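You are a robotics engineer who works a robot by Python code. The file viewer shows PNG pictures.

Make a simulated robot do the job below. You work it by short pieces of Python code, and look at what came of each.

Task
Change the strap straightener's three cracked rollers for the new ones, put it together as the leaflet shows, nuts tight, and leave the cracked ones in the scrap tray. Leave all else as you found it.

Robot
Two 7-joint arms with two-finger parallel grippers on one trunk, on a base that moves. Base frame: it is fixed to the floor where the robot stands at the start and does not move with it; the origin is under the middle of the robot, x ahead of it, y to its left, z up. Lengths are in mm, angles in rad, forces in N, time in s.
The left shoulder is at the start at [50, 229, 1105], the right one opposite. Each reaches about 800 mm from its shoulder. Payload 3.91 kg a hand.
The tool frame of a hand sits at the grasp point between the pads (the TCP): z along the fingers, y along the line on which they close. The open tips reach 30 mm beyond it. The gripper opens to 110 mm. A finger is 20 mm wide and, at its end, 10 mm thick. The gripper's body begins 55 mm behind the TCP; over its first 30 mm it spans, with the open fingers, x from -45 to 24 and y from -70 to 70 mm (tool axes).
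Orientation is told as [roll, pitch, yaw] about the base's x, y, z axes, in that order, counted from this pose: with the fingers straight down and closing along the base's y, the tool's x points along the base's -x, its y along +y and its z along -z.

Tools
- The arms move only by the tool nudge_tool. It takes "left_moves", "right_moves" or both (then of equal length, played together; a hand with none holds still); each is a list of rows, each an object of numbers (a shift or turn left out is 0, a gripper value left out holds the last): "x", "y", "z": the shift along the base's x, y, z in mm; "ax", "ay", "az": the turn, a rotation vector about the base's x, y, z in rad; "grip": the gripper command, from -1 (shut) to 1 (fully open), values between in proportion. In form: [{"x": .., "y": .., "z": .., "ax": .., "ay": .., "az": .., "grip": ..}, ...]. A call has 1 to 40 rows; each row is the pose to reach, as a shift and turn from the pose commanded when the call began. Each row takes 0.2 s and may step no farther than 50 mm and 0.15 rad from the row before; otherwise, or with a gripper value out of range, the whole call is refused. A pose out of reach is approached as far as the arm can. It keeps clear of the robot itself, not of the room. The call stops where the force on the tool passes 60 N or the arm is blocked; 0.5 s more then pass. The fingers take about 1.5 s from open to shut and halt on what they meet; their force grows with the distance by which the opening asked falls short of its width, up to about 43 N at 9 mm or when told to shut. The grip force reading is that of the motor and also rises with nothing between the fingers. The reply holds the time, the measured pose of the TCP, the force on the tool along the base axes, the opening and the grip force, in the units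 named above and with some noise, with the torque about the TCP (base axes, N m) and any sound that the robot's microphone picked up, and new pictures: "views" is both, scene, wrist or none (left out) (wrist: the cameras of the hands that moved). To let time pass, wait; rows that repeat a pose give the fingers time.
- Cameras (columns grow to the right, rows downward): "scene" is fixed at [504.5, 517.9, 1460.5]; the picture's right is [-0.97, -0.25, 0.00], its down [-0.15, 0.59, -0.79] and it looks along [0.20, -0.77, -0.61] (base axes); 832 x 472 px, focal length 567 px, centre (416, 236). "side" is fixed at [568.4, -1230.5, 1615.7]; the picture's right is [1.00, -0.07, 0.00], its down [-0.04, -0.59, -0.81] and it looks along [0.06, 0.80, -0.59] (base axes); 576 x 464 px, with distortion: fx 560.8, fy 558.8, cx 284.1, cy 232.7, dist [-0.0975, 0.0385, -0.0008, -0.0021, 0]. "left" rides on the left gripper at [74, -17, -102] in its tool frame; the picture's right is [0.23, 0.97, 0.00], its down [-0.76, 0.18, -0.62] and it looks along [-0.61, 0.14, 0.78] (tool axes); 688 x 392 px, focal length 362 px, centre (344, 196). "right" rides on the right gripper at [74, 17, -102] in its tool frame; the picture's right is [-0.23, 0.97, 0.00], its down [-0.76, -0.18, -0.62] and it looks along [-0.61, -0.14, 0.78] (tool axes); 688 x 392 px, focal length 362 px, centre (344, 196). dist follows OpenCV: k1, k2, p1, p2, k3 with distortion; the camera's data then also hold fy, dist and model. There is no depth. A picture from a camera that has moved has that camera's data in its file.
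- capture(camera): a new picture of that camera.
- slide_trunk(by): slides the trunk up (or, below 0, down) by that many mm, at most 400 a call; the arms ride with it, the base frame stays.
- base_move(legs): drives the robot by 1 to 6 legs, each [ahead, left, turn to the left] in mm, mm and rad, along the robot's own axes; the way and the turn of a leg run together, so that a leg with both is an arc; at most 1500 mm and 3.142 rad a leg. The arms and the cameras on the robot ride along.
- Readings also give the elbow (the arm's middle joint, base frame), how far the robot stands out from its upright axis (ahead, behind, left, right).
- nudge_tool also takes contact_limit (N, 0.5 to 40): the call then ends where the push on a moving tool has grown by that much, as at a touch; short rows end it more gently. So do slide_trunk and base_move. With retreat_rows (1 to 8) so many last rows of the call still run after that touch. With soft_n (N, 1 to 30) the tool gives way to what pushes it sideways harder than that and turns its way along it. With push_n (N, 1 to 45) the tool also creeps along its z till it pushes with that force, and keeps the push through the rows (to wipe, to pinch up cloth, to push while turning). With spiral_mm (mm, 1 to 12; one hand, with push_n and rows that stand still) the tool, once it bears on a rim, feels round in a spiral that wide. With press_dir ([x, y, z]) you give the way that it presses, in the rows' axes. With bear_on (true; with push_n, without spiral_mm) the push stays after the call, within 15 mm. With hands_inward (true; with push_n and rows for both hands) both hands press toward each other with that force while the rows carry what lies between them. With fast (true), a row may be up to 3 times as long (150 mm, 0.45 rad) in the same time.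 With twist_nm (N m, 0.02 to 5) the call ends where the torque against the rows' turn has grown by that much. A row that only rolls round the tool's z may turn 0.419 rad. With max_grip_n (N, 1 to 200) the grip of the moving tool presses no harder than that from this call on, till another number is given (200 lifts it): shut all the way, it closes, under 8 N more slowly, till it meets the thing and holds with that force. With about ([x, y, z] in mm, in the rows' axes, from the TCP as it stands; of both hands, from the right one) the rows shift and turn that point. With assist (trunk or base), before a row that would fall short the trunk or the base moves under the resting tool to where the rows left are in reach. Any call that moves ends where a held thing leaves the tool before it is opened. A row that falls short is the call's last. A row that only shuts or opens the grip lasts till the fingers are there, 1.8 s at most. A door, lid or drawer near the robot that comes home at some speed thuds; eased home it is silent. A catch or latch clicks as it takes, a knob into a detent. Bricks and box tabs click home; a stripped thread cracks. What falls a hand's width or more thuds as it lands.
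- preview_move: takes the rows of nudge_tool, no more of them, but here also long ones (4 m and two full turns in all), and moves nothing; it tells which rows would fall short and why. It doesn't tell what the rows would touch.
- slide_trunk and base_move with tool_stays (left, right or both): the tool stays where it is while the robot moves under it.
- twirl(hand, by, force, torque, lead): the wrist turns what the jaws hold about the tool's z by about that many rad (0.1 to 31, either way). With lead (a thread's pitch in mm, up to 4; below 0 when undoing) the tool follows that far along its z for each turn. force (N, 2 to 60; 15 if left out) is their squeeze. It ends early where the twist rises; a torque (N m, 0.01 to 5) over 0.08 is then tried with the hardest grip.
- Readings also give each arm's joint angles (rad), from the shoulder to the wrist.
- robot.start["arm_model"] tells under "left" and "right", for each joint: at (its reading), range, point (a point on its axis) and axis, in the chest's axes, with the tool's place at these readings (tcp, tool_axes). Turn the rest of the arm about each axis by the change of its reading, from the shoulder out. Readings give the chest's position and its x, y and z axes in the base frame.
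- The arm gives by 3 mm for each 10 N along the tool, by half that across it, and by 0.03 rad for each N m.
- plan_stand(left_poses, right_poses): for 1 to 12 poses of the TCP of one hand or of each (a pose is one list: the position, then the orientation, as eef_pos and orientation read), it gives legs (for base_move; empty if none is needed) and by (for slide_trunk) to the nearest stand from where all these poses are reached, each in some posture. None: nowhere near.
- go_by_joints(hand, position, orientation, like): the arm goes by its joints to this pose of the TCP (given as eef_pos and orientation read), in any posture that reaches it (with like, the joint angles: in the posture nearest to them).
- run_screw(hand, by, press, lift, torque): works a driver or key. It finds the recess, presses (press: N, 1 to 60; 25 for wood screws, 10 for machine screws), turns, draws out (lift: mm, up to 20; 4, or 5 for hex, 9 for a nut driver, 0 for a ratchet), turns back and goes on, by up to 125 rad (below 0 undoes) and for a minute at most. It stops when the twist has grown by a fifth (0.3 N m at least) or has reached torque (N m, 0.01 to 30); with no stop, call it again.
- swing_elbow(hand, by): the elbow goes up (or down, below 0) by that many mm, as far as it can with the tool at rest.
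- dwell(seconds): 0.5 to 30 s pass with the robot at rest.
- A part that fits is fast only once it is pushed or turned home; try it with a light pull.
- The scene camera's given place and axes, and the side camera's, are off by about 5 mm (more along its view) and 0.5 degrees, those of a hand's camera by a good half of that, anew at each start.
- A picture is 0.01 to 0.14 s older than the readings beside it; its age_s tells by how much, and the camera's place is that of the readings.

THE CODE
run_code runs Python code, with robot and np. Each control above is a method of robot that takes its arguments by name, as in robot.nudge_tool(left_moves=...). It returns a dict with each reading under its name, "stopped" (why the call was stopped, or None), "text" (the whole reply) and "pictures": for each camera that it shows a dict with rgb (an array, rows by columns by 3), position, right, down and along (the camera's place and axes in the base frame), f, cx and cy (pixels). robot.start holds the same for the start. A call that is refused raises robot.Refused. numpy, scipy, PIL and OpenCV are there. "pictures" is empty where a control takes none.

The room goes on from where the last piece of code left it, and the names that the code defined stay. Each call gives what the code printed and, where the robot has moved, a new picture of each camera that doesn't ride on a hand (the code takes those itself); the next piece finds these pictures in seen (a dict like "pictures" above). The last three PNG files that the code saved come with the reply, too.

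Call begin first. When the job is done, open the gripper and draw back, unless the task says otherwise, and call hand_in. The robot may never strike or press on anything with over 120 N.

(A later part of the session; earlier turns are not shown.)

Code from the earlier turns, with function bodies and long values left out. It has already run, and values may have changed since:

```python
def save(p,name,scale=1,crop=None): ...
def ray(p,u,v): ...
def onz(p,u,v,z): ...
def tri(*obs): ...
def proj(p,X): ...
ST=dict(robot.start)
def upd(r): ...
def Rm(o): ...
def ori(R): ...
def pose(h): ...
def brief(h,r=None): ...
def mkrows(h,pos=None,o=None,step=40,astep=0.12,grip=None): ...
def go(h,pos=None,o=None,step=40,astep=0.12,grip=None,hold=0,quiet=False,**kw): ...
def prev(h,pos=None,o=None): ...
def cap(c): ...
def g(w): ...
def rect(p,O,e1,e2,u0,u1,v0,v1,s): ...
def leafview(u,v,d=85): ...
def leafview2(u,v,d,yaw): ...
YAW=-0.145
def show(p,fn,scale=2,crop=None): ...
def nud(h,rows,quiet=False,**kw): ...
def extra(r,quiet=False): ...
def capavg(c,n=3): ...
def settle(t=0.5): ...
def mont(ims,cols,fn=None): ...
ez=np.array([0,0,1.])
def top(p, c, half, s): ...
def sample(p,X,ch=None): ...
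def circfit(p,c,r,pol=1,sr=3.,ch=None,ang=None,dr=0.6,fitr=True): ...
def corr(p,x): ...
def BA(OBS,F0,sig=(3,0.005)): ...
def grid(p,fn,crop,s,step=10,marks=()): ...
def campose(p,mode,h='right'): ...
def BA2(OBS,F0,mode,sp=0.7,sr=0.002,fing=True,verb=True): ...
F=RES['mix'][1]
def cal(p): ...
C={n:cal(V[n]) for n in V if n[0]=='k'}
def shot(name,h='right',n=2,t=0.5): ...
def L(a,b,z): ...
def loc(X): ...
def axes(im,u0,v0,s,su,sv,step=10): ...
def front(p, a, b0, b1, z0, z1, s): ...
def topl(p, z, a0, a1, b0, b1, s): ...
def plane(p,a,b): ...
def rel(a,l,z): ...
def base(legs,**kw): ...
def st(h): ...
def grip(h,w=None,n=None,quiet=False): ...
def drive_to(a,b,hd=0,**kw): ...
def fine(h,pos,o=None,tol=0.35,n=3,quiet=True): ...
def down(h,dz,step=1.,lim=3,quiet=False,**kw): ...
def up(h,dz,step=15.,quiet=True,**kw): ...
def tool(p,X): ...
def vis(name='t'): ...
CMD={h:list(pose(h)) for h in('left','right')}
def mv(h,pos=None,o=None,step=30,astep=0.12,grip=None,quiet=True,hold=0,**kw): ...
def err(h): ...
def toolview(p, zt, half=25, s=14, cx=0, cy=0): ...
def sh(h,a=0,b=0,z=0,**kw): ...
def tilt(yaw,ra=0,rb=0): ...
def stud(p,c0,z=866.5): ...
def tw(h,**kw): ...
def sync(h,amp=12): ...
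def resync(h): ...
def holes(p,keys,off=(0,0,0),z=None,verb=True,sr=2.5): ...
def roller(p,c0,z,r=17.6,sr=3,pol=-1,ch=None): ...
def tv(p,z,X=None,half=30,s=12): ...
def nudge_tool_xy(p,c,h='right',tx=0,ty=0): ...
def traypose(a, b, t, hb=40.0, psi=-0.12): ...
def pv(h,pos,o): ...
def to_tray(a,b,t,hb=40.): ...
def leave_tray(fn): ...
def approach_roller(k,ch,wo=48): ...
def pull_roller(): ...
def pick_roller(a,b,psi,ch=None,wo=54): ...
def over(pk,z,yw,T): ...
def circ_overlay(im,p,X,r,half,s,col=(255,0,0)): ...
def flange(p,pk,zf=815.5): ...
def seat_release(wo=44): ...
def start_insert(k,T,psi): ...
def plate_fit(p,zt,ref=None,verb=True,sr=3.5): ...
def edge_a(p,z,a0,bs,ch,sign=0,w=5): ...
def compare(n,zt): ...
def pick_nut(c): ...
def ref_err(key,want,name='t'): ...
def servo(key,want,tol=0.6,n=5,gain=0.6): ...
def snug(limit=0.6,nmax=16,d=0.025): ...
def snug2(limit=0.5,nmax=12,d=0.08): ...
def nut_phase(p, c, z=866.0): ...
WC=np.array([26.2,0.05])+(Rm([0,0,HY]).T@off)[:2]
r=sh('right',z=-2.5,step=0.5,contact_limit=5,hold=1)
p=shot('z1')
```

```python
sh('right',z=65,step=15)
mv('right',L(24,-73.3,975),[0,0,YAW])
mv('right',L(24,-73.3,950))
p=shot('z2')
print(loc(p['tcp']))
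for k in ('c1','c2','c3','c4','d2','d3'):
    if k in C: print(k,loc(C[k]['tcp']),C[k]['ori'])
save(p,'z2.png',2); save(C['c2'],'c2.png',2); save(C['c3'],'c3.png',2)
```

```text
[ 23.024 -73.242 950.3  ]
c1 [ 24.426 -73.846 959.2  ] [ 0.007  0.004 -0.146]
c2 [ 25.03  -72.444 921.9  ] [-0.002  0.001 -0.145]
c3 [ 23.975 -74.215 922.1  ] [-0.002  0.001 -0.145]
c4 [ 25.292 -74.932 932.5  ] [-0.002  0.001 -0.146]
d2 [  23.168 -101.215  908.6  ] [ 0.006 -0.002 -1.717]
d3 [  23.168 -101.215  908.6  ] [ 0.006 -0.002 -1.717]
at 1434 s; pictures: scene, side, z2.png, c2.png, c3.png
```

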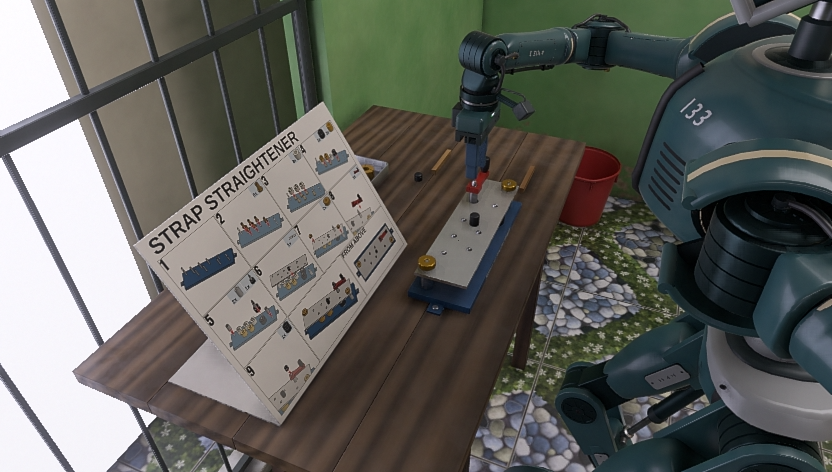

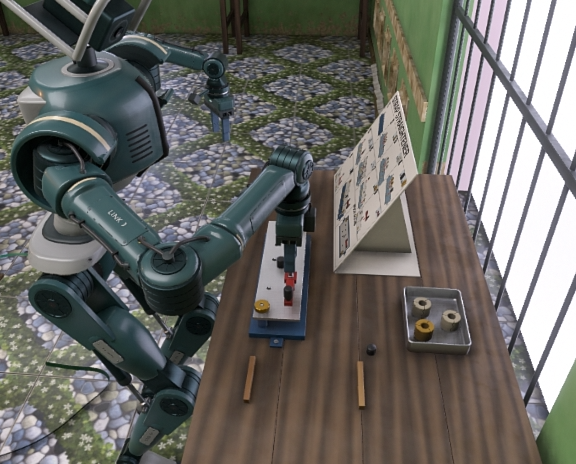

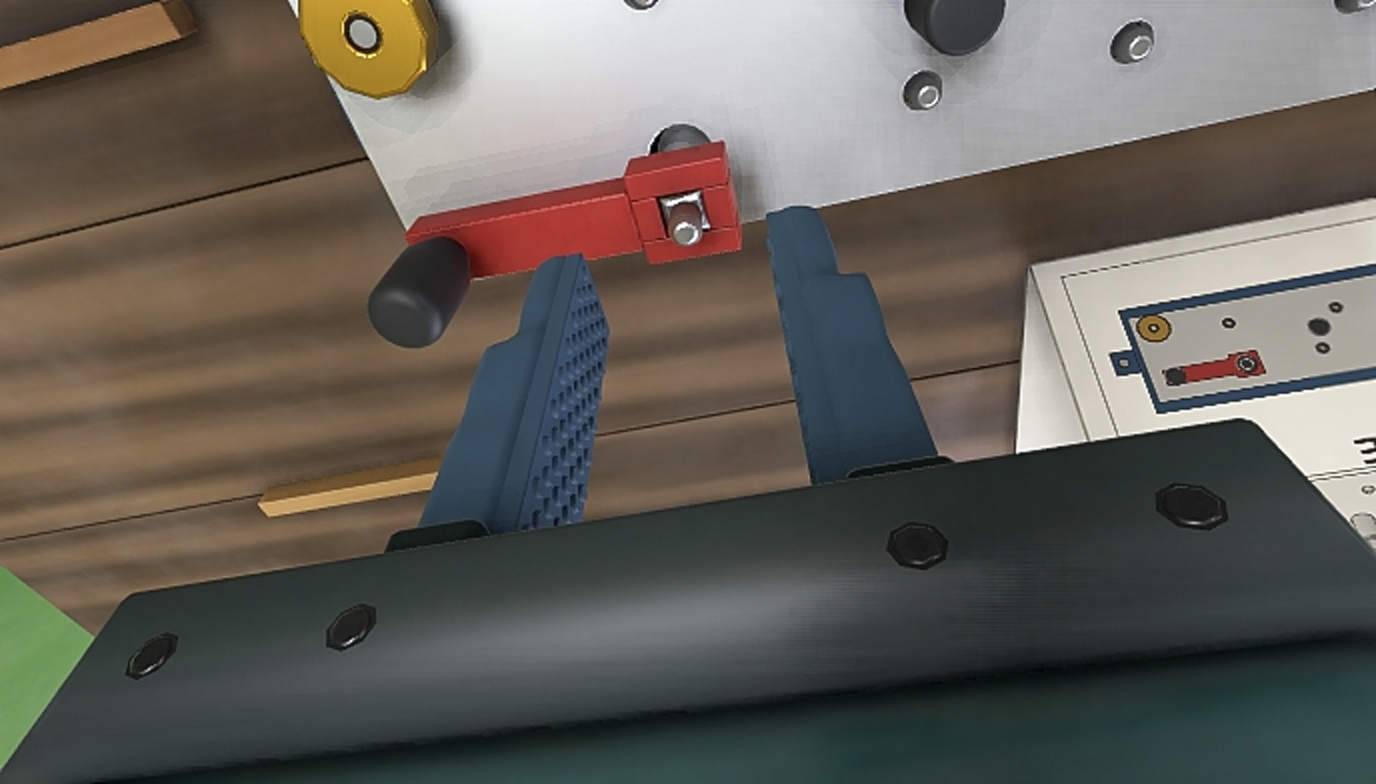

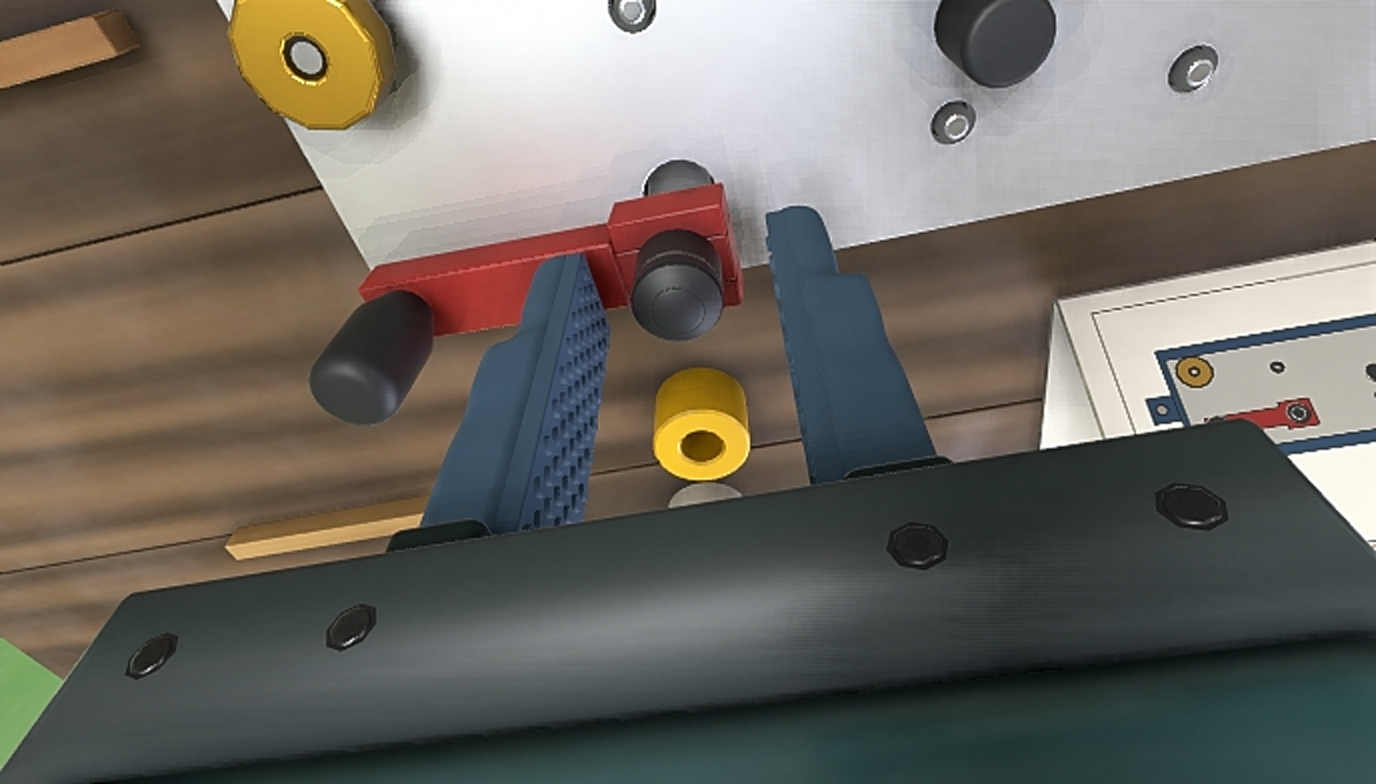

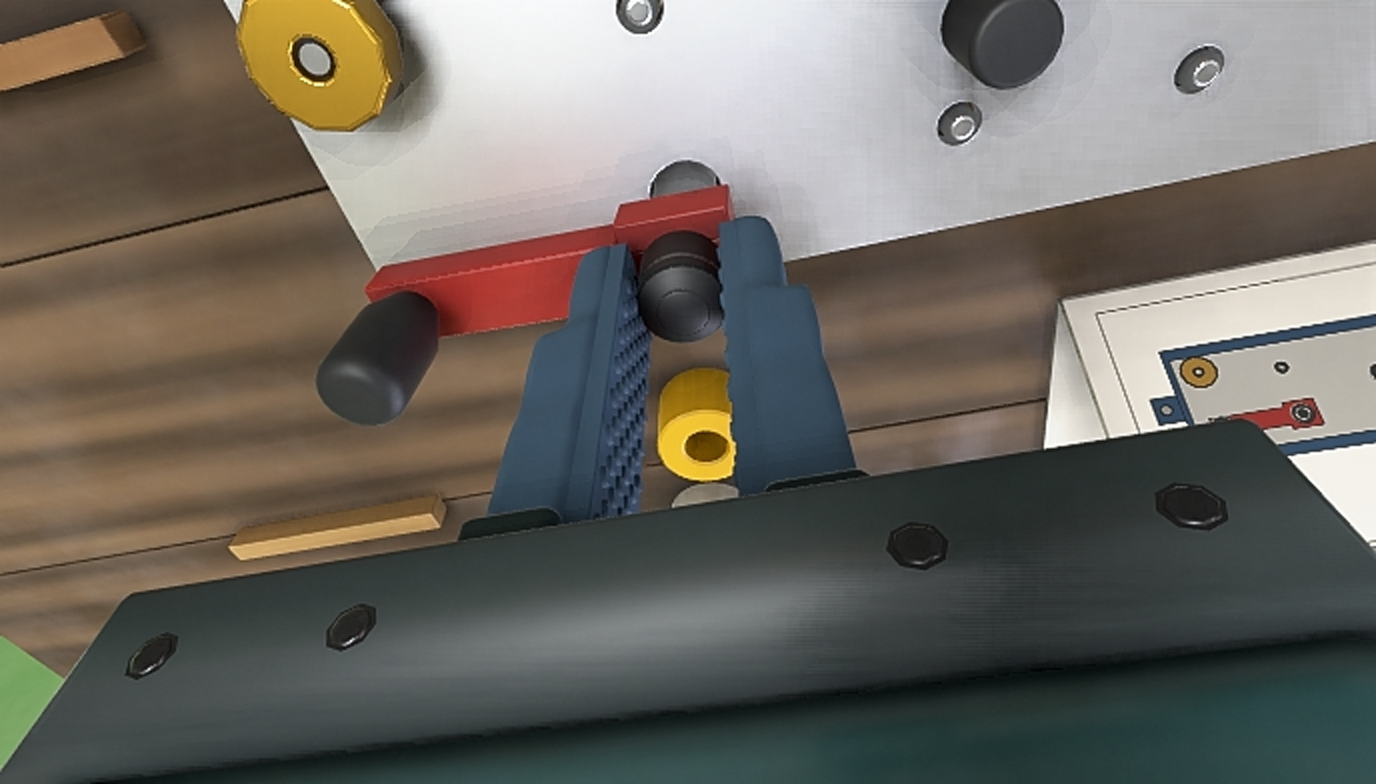

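```python
print(F)
mv('right',L(24,-73.3,932),step=10)
p=shot('z3')
def W3t(p,keys=('W3',)):
    out={}
    for k in keys:
        c,r,s=circfit(p,L(20,-7.7,852),5.05,1,sr=3.5); out[k]=(tool(p,c),r,s)
    return out
for k in ('c2','c3','c4','z2','z3'):
    print(k,loc(C[k]['tcp']),W3t(C[k]))
ims=[toolview(C['z3'],C['z3']['tcp'][2]-897.5,15,20),toolview(C['z3'],C['z3']['tcp'][2]-888,15,20),toolview(C['c2'],C['c2']['tcp'][2]-905.5,15,20),toolview(C['c3'],C['c3']['tcp'][2]-905.5,15,20)]
mont(ims,2,'m.png')
mv('right',L(24,-73.3,975),step=20)
mv('right',L(185.5,-184.7,975))
mv('right',L(185.5,-184.7,865))
p=shot('z4');save(p,'z4.png',2)
mont([toolview(p,p['tcp'][2]-816,15,20)],1,'m2.png')
```

```text
{'K': array([ 595.178, -381.495,  852.025]), 'NA': array([ 677.523, -175.466,  866.447]), 'NB': array([ 577.489, -444.913,  866.517]), 'W1': array([ 659.678, -218.414,  851.957]), 'W2': array([ 652.11 , -270.118,  852.086]), 'W3': array([ 644.573, -321.774,  852.11 ]), 'Y1': array([ 619.06 , -238.757,  851.659]), 'Y2': array([ 611.534, -290.607,  852.004])}
c2 [ 25.03  -72.444 921.9  ] {'W3': (array([ 3.264, 65.369, 69.744]), np.float64(5.085313060838144), np.float64(10.250357309210036))}
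c3 [ 23.975 -74.215 922.1  ] {'W3': (array([ 2.642, 66.868, 69.998]), np.float64(5.005940085906262), np.float64(10.158981301134098))}
c4 [ 25.292 -74.932 932.5  ] {'W3': (array([ 3.256, 68.525, 80.301]), np.float64(5.025824462426721), np.float64(10.331168962935974))}
z2 [ 23.024 -73.242 950.3  ] {'W3': (array([ 2.142, 65.718, 98.103]), np.float64(5.307914009668833), np.float64(8.532861978848041))}
z3 [ 23.898 -72.306 933.   ] {'W3': (array([ 3.132, 65.215, 80.838]), np.float64(5.316681182655401), np.float64(8.400985341845224))}
at 1440 s; pictures: scene, side, m.png, z4.png, m2.png
```

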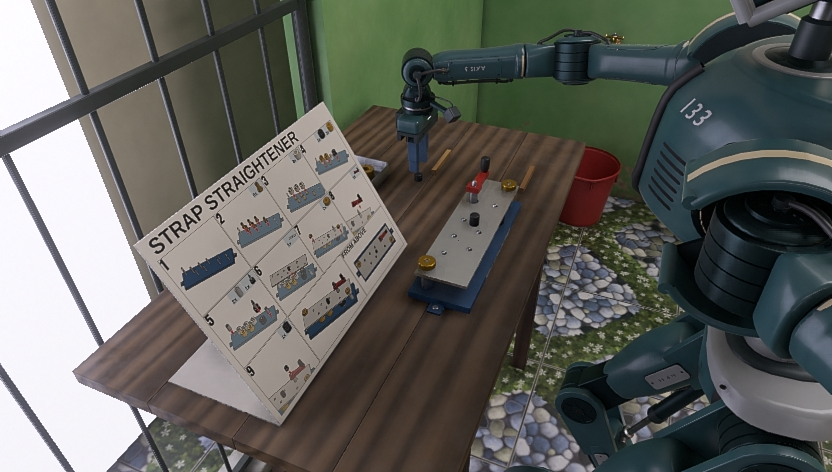

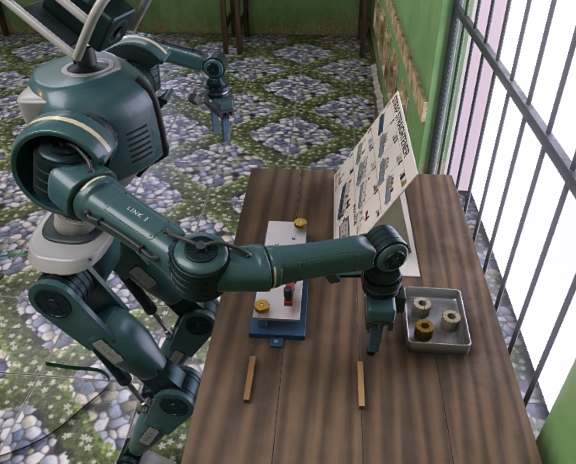

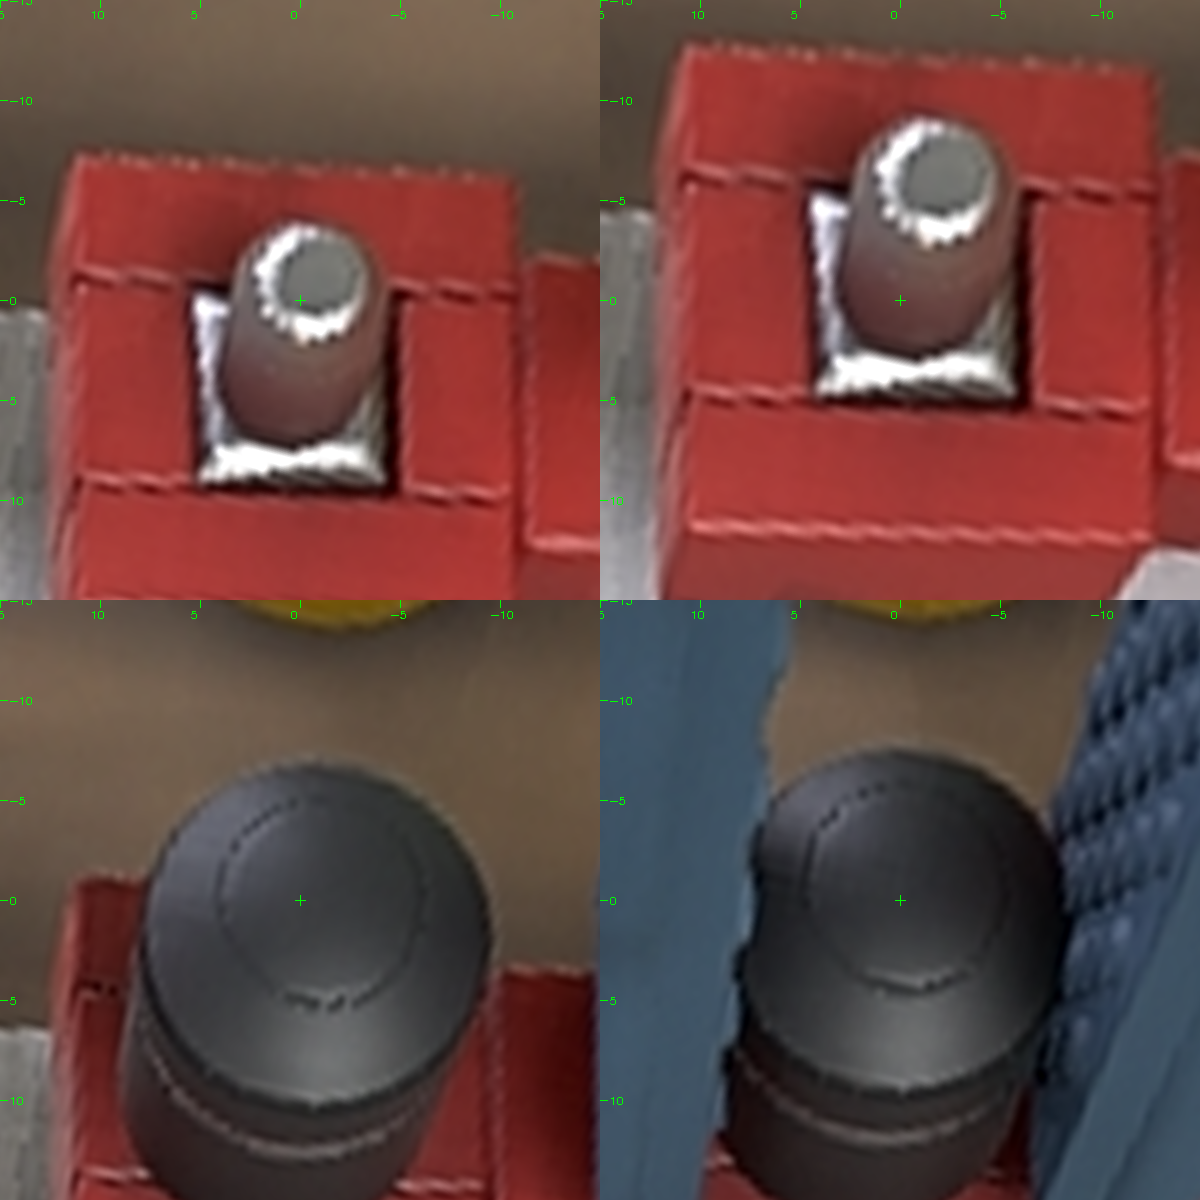

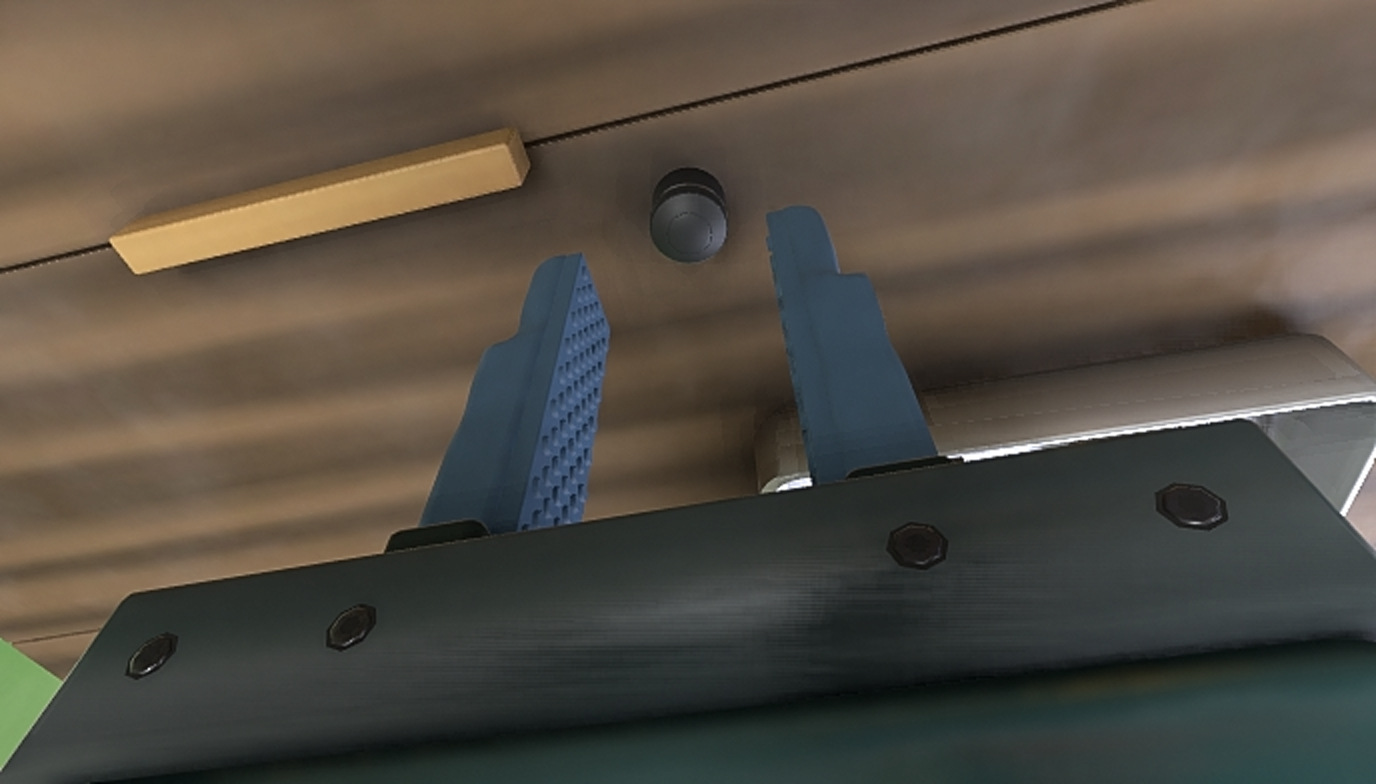

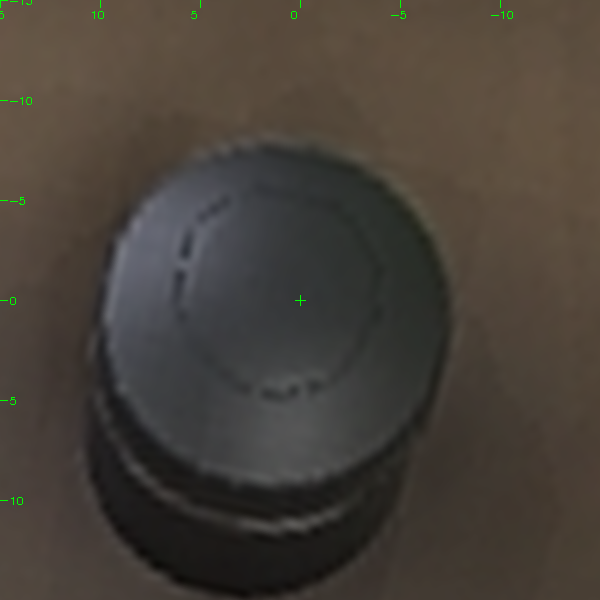

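```python
sh('right',b=0.8,a=0.3)
mv('right',CMD['right'][0]+ez*(840-CMD['right'][0][2]),step=10)
r=mv('right',CMD['right'][0]+ez*(832.8-CMD['right'][0][2]),step=2,contact_limit=4);print(r['stopped'])
p=shot('z5');print(loc(p['tcp']))
grip('right',None,30)
p2=shot('z6');print(loc(p2['tcp']),ST['right_mean force'],ST['right_gripper_width'])
sh('right',z=25,step=8)
p3=shot('z7');print(loc(p3['tcp']),ST['right_mean force'],ST['right_gripper_width'])
mont([toolview(p,p['tcp'][2]-816,15,20),toolview(p2,p2['tcp'][2]-816,15,20),toolview(p3,p2['tcp'][2]-816,15,20),toolview(C['c4'],16.6,15,20)],2,'m2.png')
```

```text
None
[ 183.341 -182.827  831.7  ]
right t 1444.6 pos [780.1, -519.4, 831.7] ori [-0.002, 0.003, -0.148] F [-0.6, -0.5, -0.9] M [-0.03, 0.03, -0.02] w 17.0 gf 27.5 STOP: None
   >> right joints allow a turn about the tool's z of: [5.934, -0.175]
[ 183.44  -182.813  831.7  ] [-0.22, -0.35, 0.04] 17.0
[ 184.997 -183.091  857.   ] [0.19, 0.01, -0.09] 17.0
at 1447 s; pictures: scene, side, m2.png
```

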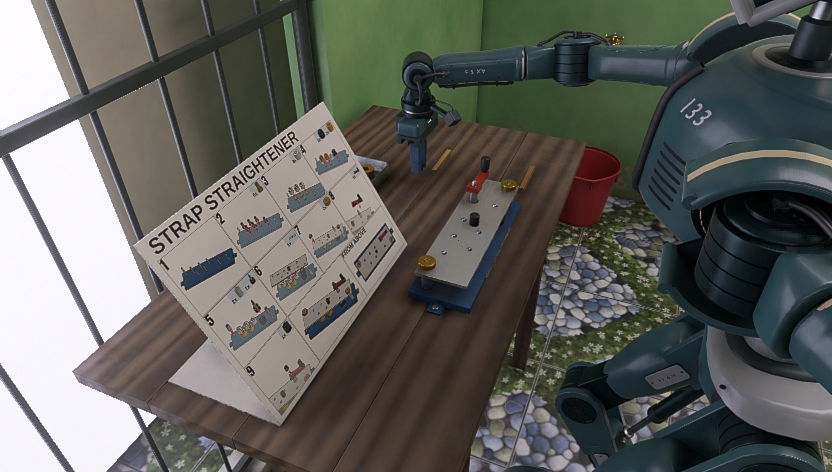

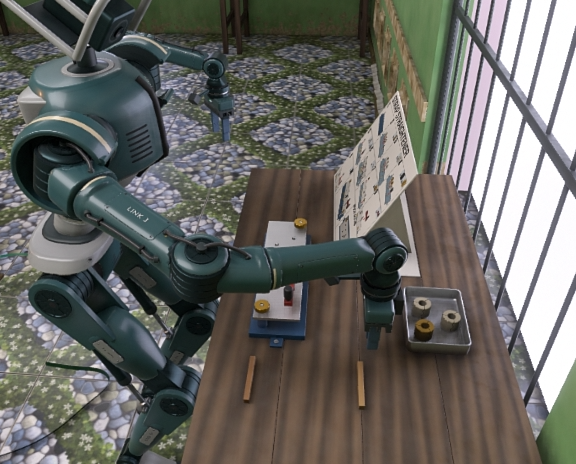

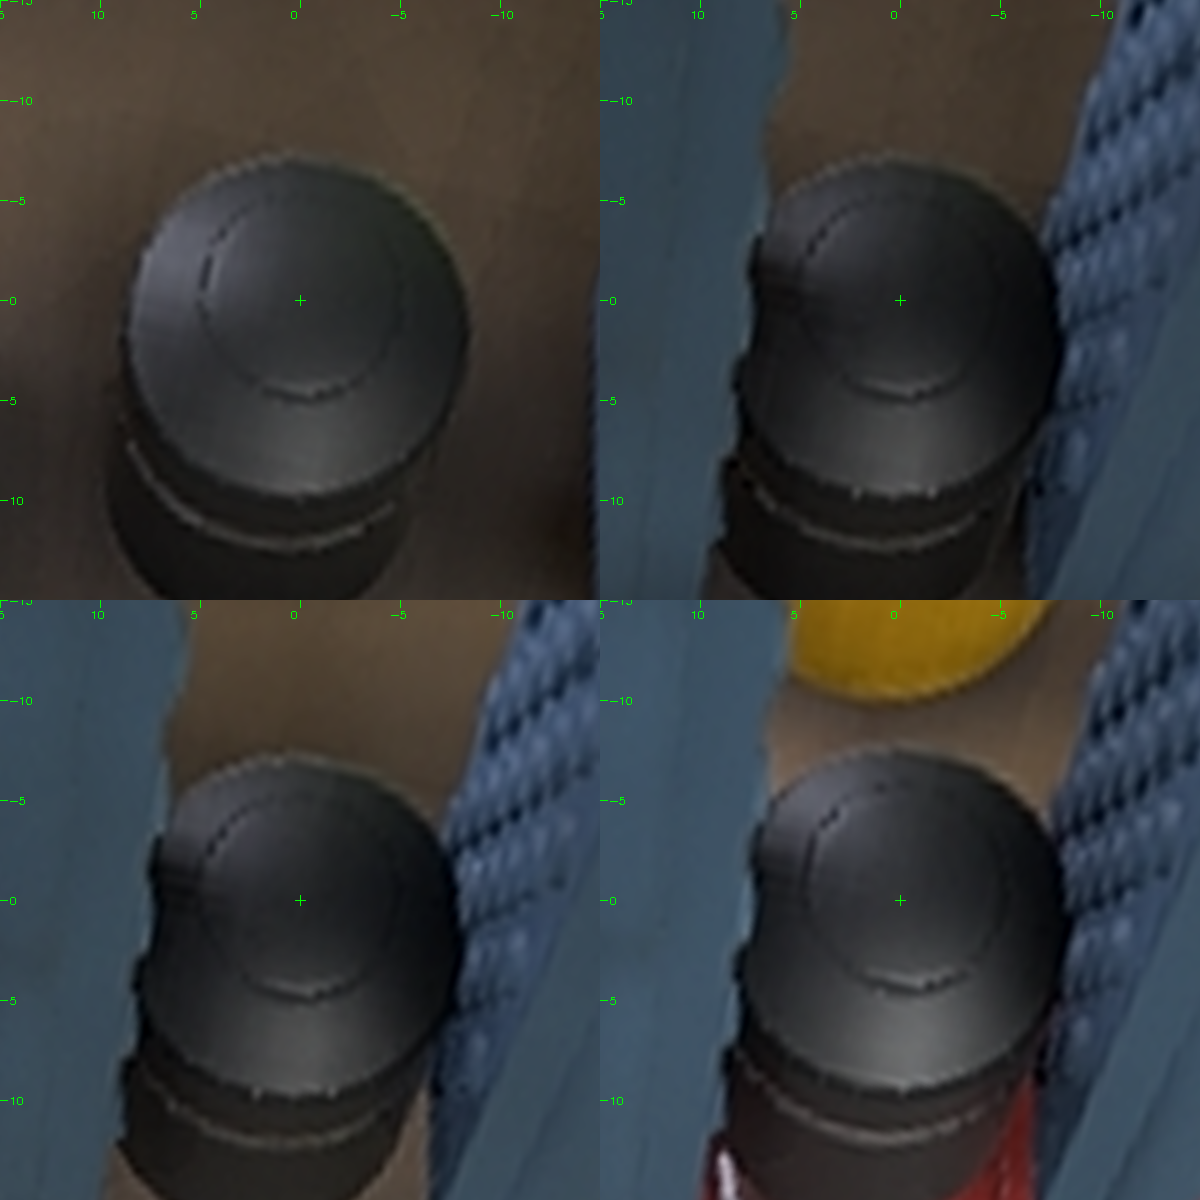

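```python
mv('right',L(185.5,-184.7,975))
mv('right',L(24,-73.3,975))
mv('right',L(24,-73.3,945),step=10)
mv('right',L(24,-73.3,934),step=3,contact_limit=3)
want=np.array([3.8,66.3])
print(servo('W3',want,tol=0.5,n=6))
p=shot('z8');save(p,'z8.png',3,(220,30,480,230)) if False else save(p,'z8.png',2)
```

```text
ref W3 off [-1.112  0.16 ] 5.32 8.5 tcp [ 22.648 -74.813 933.3  ] [  -2.27     3.649 -146.508] [-0.29, 0.05, 0.08]
ref W3 off [-1.114  0.051] 5.3 8.4 tcp [ 22.648 -74.813 933.4  ] [  -2.169    3.606 -146.355] [0.48, 0.07, 0.09]
ref W3 off [-1.073  0.053] 5.29 8.4 tcp [ 22.648 -74.813 933.4  ] [  -2.217    3.562 -146.384] [0.12, -0.33, -0.1]
ref W3 off [ 0.193 -0.36 ] 5.33 8.7 tcp [ 25.115 -72.33  933.8  ] [  -3.076    1.67  -145.813] [-0.14, 0.03, -0.11]
True
at 1456 s; pictures: scene, side, z8.png
```

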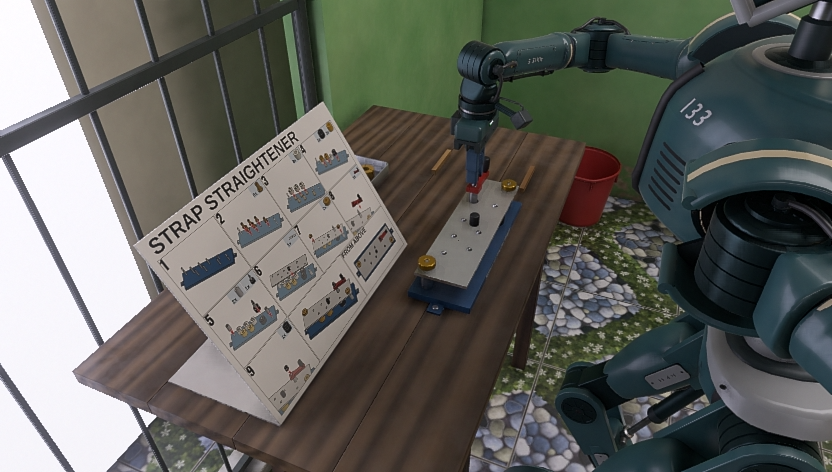

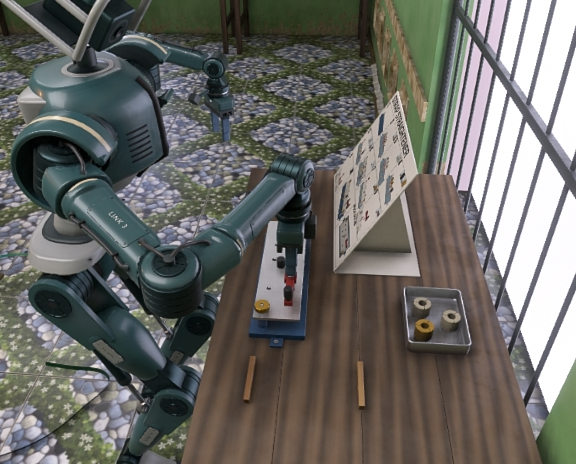

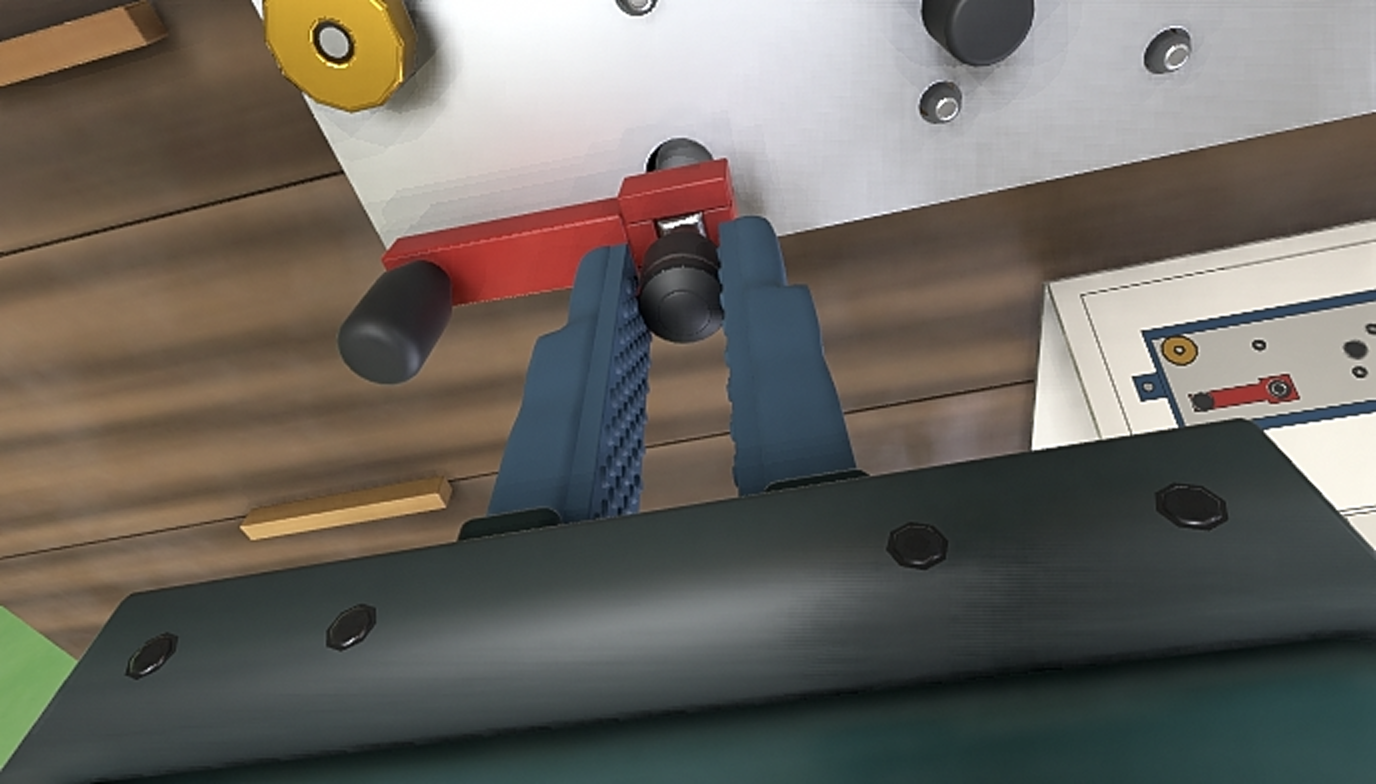

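```python
r=sh('right',z=-14,step=0.7,contact_limit=4);print(r['stopped'],loc(pose('right')[0]),r['right_ft_force'],r.get('heard'))
p,c,e=ref_err('W3',want,'z9');save(p,'z9.png',2)
```

```text
right t 1460.2 pos [638.5, -387.3, 922.1] ori [-0.002, 0.003, -0.148] F [-0.5, 0.5, 0.5] M [0.0, 0.03, -0.01] w 17.0 gf 26.9 STOP: stopped in row 20 (right hand): the force on the tool changed by as much as was asked; the commanded pose now lies on the row's line, as far along as the tool got
   >> stopped in row 20 (right hand): the force on the tool changed by as much as was asked; the commanded pose now lies on the row's line, as far along as the tool got
stopped in row 20 (right hand): the force on the tool changed by as much as was asked; the commanded pose now lies on the row's line, as far along as the tool got [ 24.239 -72.559 922.1  ] [-0.5, 0.5, 0.5] None
ref W3 off [ 0.631 -0.191] 5.35 8.6 tcp [ 24.806 -72.982 922.3  ] [  -2.161    3.868 -146.856] [-1.04, 0.74, 0.64]
at 1461 s; pictures: scene, side, z9.png
```

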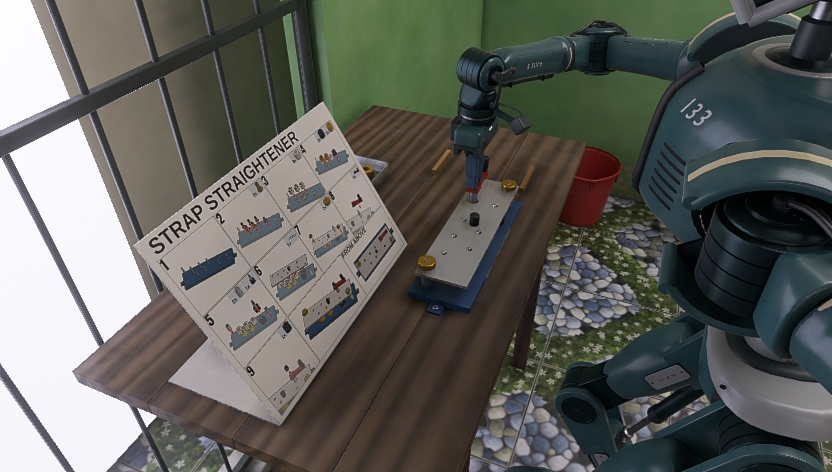

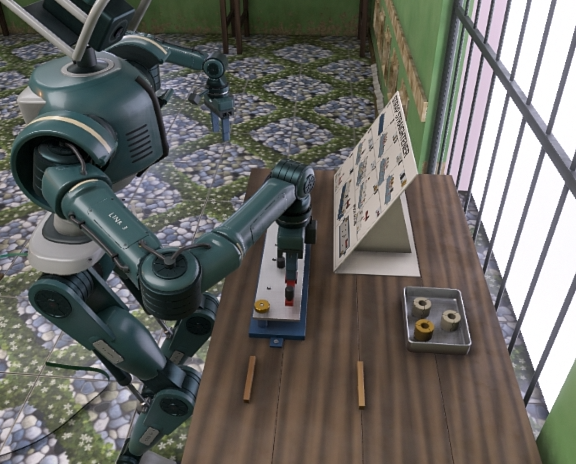

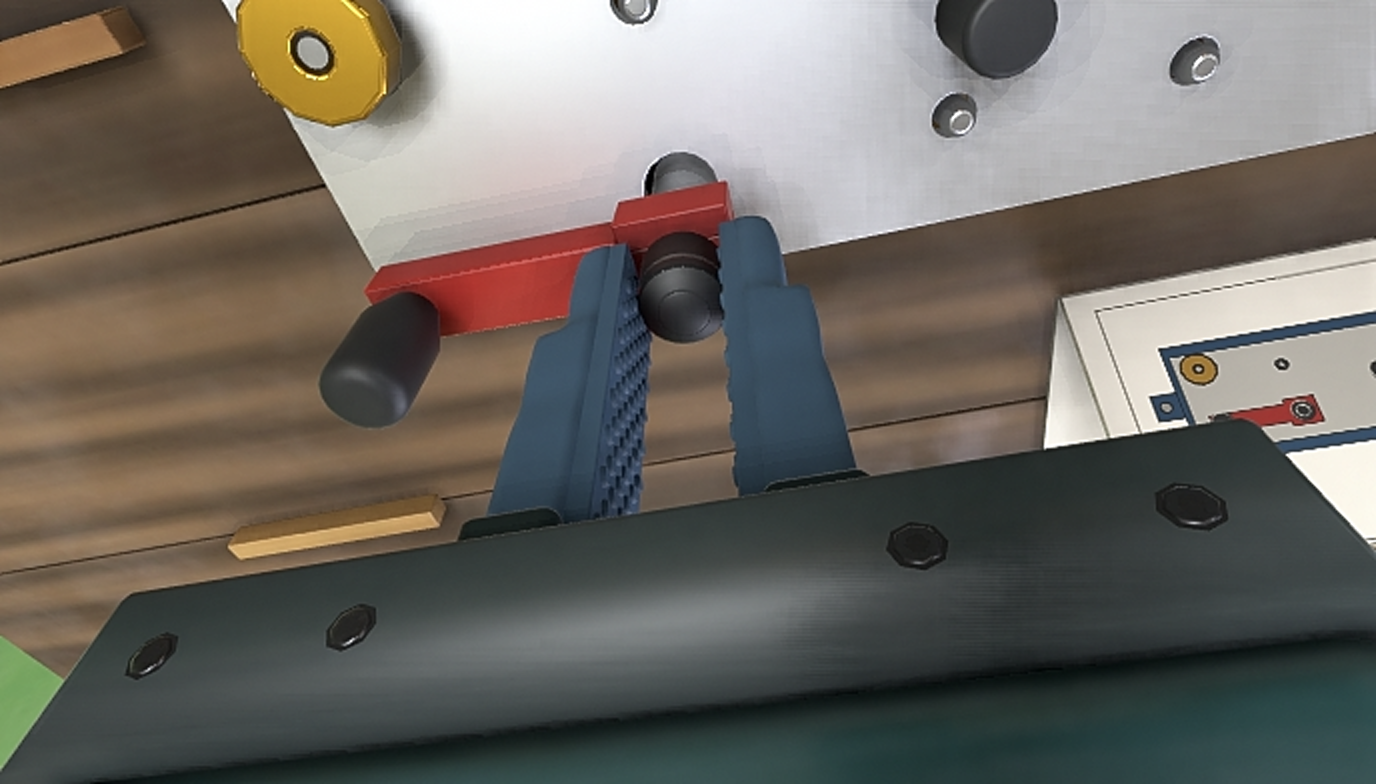

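```python
sh('right',a=-1.0,b=0.3)
r=sh('right',z=-8,step=0.5,contact_limit=18,quiet=False);print(r['stopped'],loc(pose('right')[0]),r['right_ft_force'],r.get('heard'))
print(r['text'][-900:])
p,c,e=ref_err('W3',want,'z10');save(p,'z10.png',2)
```

```text
right t 1464.5 pos [639.7, -386.5, 922.6] ori [-0.003, 0.0, -0.148] F [-2.9, -0.9, 16.9] M [-0.08, 0.09, 0.0] w 17.0 gf 27.0 STOP: None
   >> right joints allow a turn about the tool's z of: [5.061, -0.873] | heard: snap
None [ 25.31  -71.594 922.6  ] [-2.9, -0.9, 16.9] snap
]
left_orientation: [0.0, 0.0, 0.455]
left_ft_force: [-0.6, -0.5, 0.0]
left_moment: [0.04, 0.02, -0.03]
left_gripper_width: 60.1
left_grasp_force: 0.1
left_joint angles: [1.536, 2.183, -1.84, 2.218, 1.405, -1.325, 0.654]
left_elbow: [193.5, 349.8, 1144.4]
right_eef_pos: [639.7, -386.5, 922.6]
right_orientation: [-0.003, 0.0, -0.148]
right_ft_force: [-2.9, -0.9, 16.9]
right_moment: [-0.08, 0.09, 0.0]
right_gripper_width: 17.0
right_grasp_force: 27.0
right_joint angles: [1.278, 0.759, -1.319, 1.883, -1.759, 1.679, -2.053]
right_elbow: [449.0, -618.4, 1081.7]
right joints allow a turn about the tool's z of: [5.061, -0.873]
trunk travel left (down, up): [-367.0, 136.0]
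robot x, y, heading: [235.7, -150.0, -0.145]
stands out: [481.0, 295.0, 558.0, 494.0]
chest position: [234.3, -151.2, 1146.9]
chest axes: [[0.9894, -0.145, 0.0014], [0.145, 0.9894, -0.0003], [-0.0013, 0.0005, 1.0]]
heard: snap
ref W3 off [ 0.609 -1.3  ] 4.87 8.0 tcp [ 25.211 -71.609 922.6  ] [  -2.218   -1.5   -147.18 ] [-2.48, -0.84, 16.73]
at 1465 s; pictures: scene, side, z10.png
```

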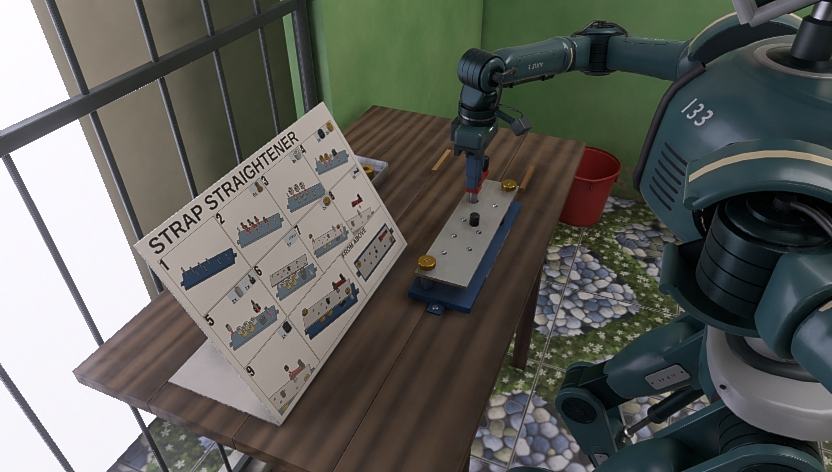

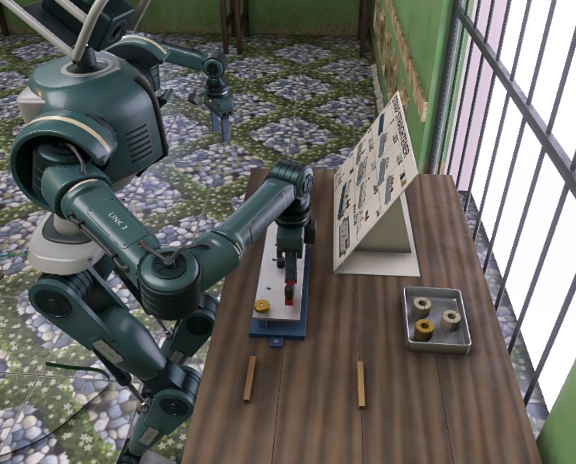

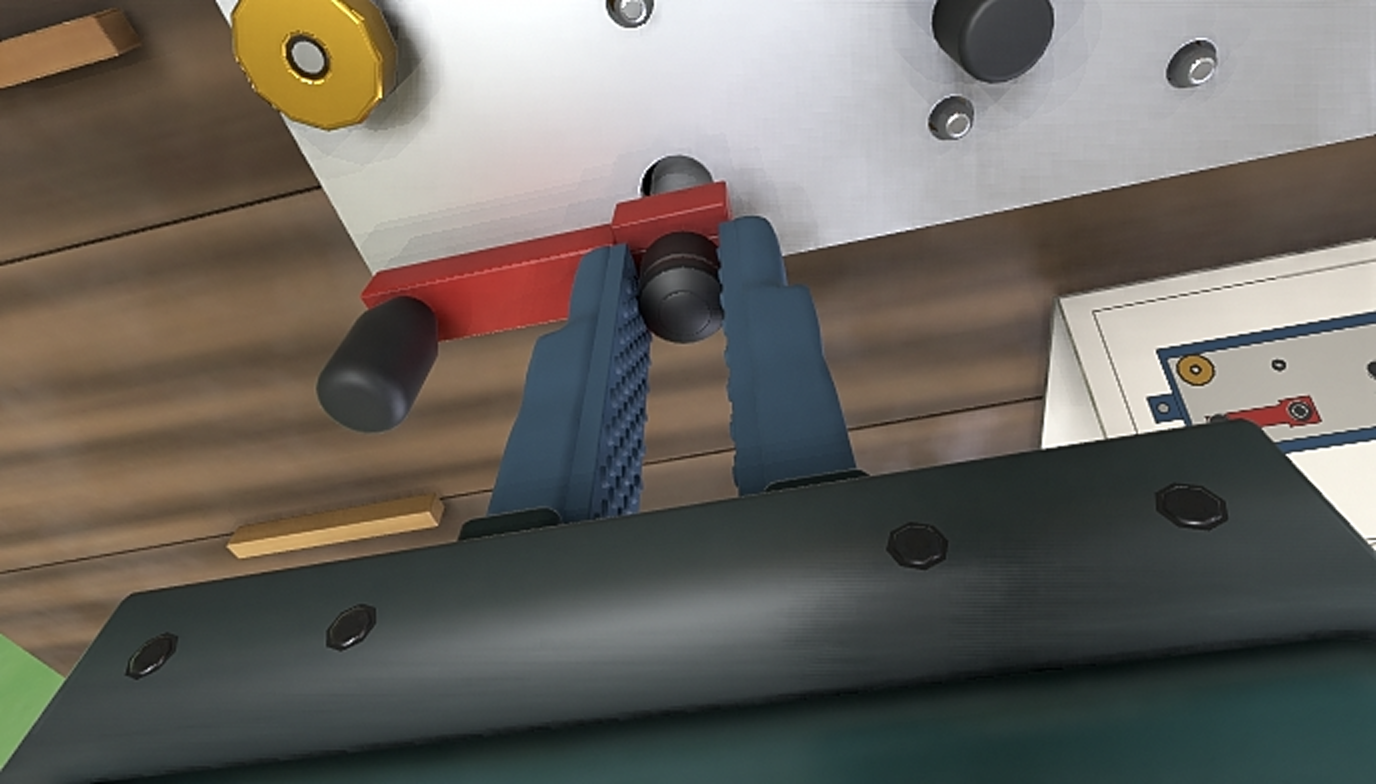

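```python
def up(dz):
    r=sh('right',z=dz,step=0.5);h=r.get('heard');settle(0.5);print(round(CMD['right'][0][2],1),loc(pose('right')[0]),ST['right_mean force'],h);return ST['right_mean force'][2]
up(4)
for i in range(14):
    f=up(0.7)
    if f<-2.5: break
```

```text
918.1 [ 25.028 -71.736 922.6  ] [-1.31, -0.16, 10.58] None
918.8 [ 23.698 -71.627 922.1  ] [-0.3, -0.26, 7.82] None
919.5 [ 24.208 -71.654 922.2  ] [-0.66, 0.4, 6.37] None
920.2 [ 24.094 -71.57  922.4  ] [-1.25, -0.13, 4.79] None
920.9 [ 23.995 -71.584 922.4  ] [-0.03, 0.08, 2.19] None
921.6 [ 24.094 -71.57  922.4  ] [0.33, 0.13, 0.01] None
922.3 [ 24.094 -71.57  922.4  ] [0.42, -0.02, -0.28] None
923.0 [ 23.937 -71.188 922.4  ] [0.34, -1.86, 0.04] None
923.7 [ 23.459 -72.067 923.9  ] [0.08, -0.61, -1.87] None
924.4 [ 23.859 -73.423 923.9  ] [0.06, -0.32, -1.69] None
925.1 [ 23.997 -72.291 923.1  ] [0.32, -1.39, -1.89] None
925.8 [ 24.026 -72.489 923.6  ] [0.0, -0.58, -1.68] None
926.5 [ 23.727 -71.825 926.   ] [0.93, 0.01, -4.74] None
at 1480 s; pictures: scene, side
```

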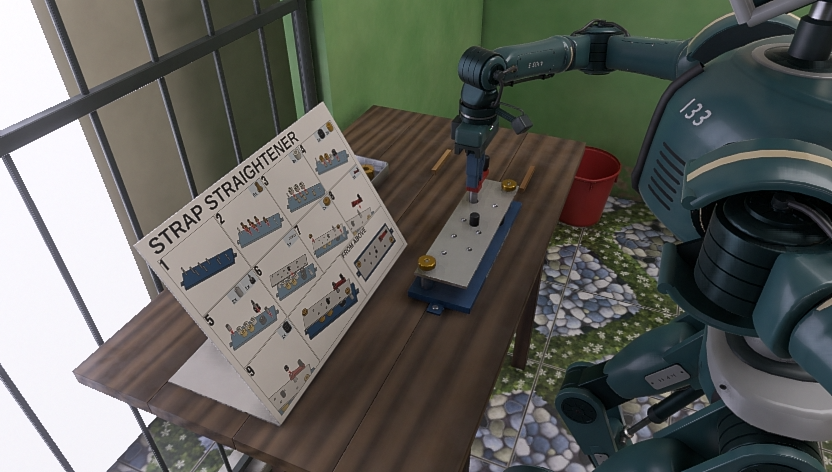

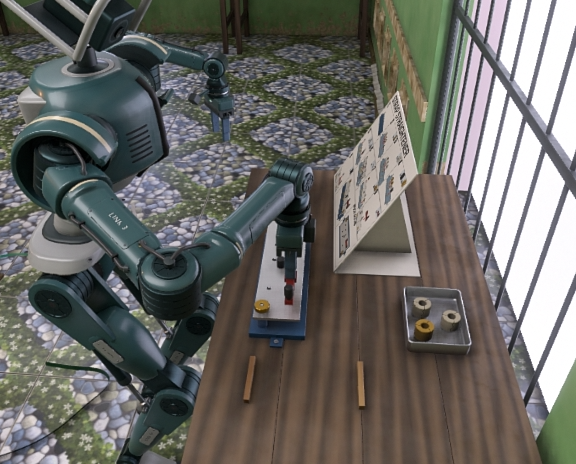

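```python
r=sh('right',z=-8.5,step=0.5,contact_limit=20);print(r['stopped'],r.get('heard'));settle(0.5);print(loc(pose('right')[0]),ST['right_mean force'])
up(3.5)
r=grip('right',36)
p=shot('z11');print(loc(p['tcp']),ST['right_mean force'])
save(p,'z11.png',2)
sh('right',z=55,step=12)
print(loc(C['s1']['tcp']),C['s1']['tcp'],C['s1']['ori']); save(C['s1'],'s1.png',2)
```

```text
None None
[ 24.857 -71.256 922.5  ] [-2.74, -0.85, 8.67]
921.5 [ 23.618 -73.155 921.9  ] [-0.93, 1.11, 2.26] None
right t 1486.5 pos [638.0, -387.1, 922.4] ori [-0.001, 0.003, -0.147] F [-0.6, -0.1, 0.0] M [-0.01, -0.02, -0.01] w 36.0 gf 0.1 STOP: None
   >> right joints allow a turn about the tool's z of: [5.061, -0.873]
[ 23.616 -72.448 922.5  ] [0.05, 0.23, 0.01]
[-92.365 -85.847 908.9  ] [ 521.2 -383.6  908.9] [ 0.001 -0.747 -0.139]
at 1488 s; pictures: scene, side, z11.png, s1.png
```

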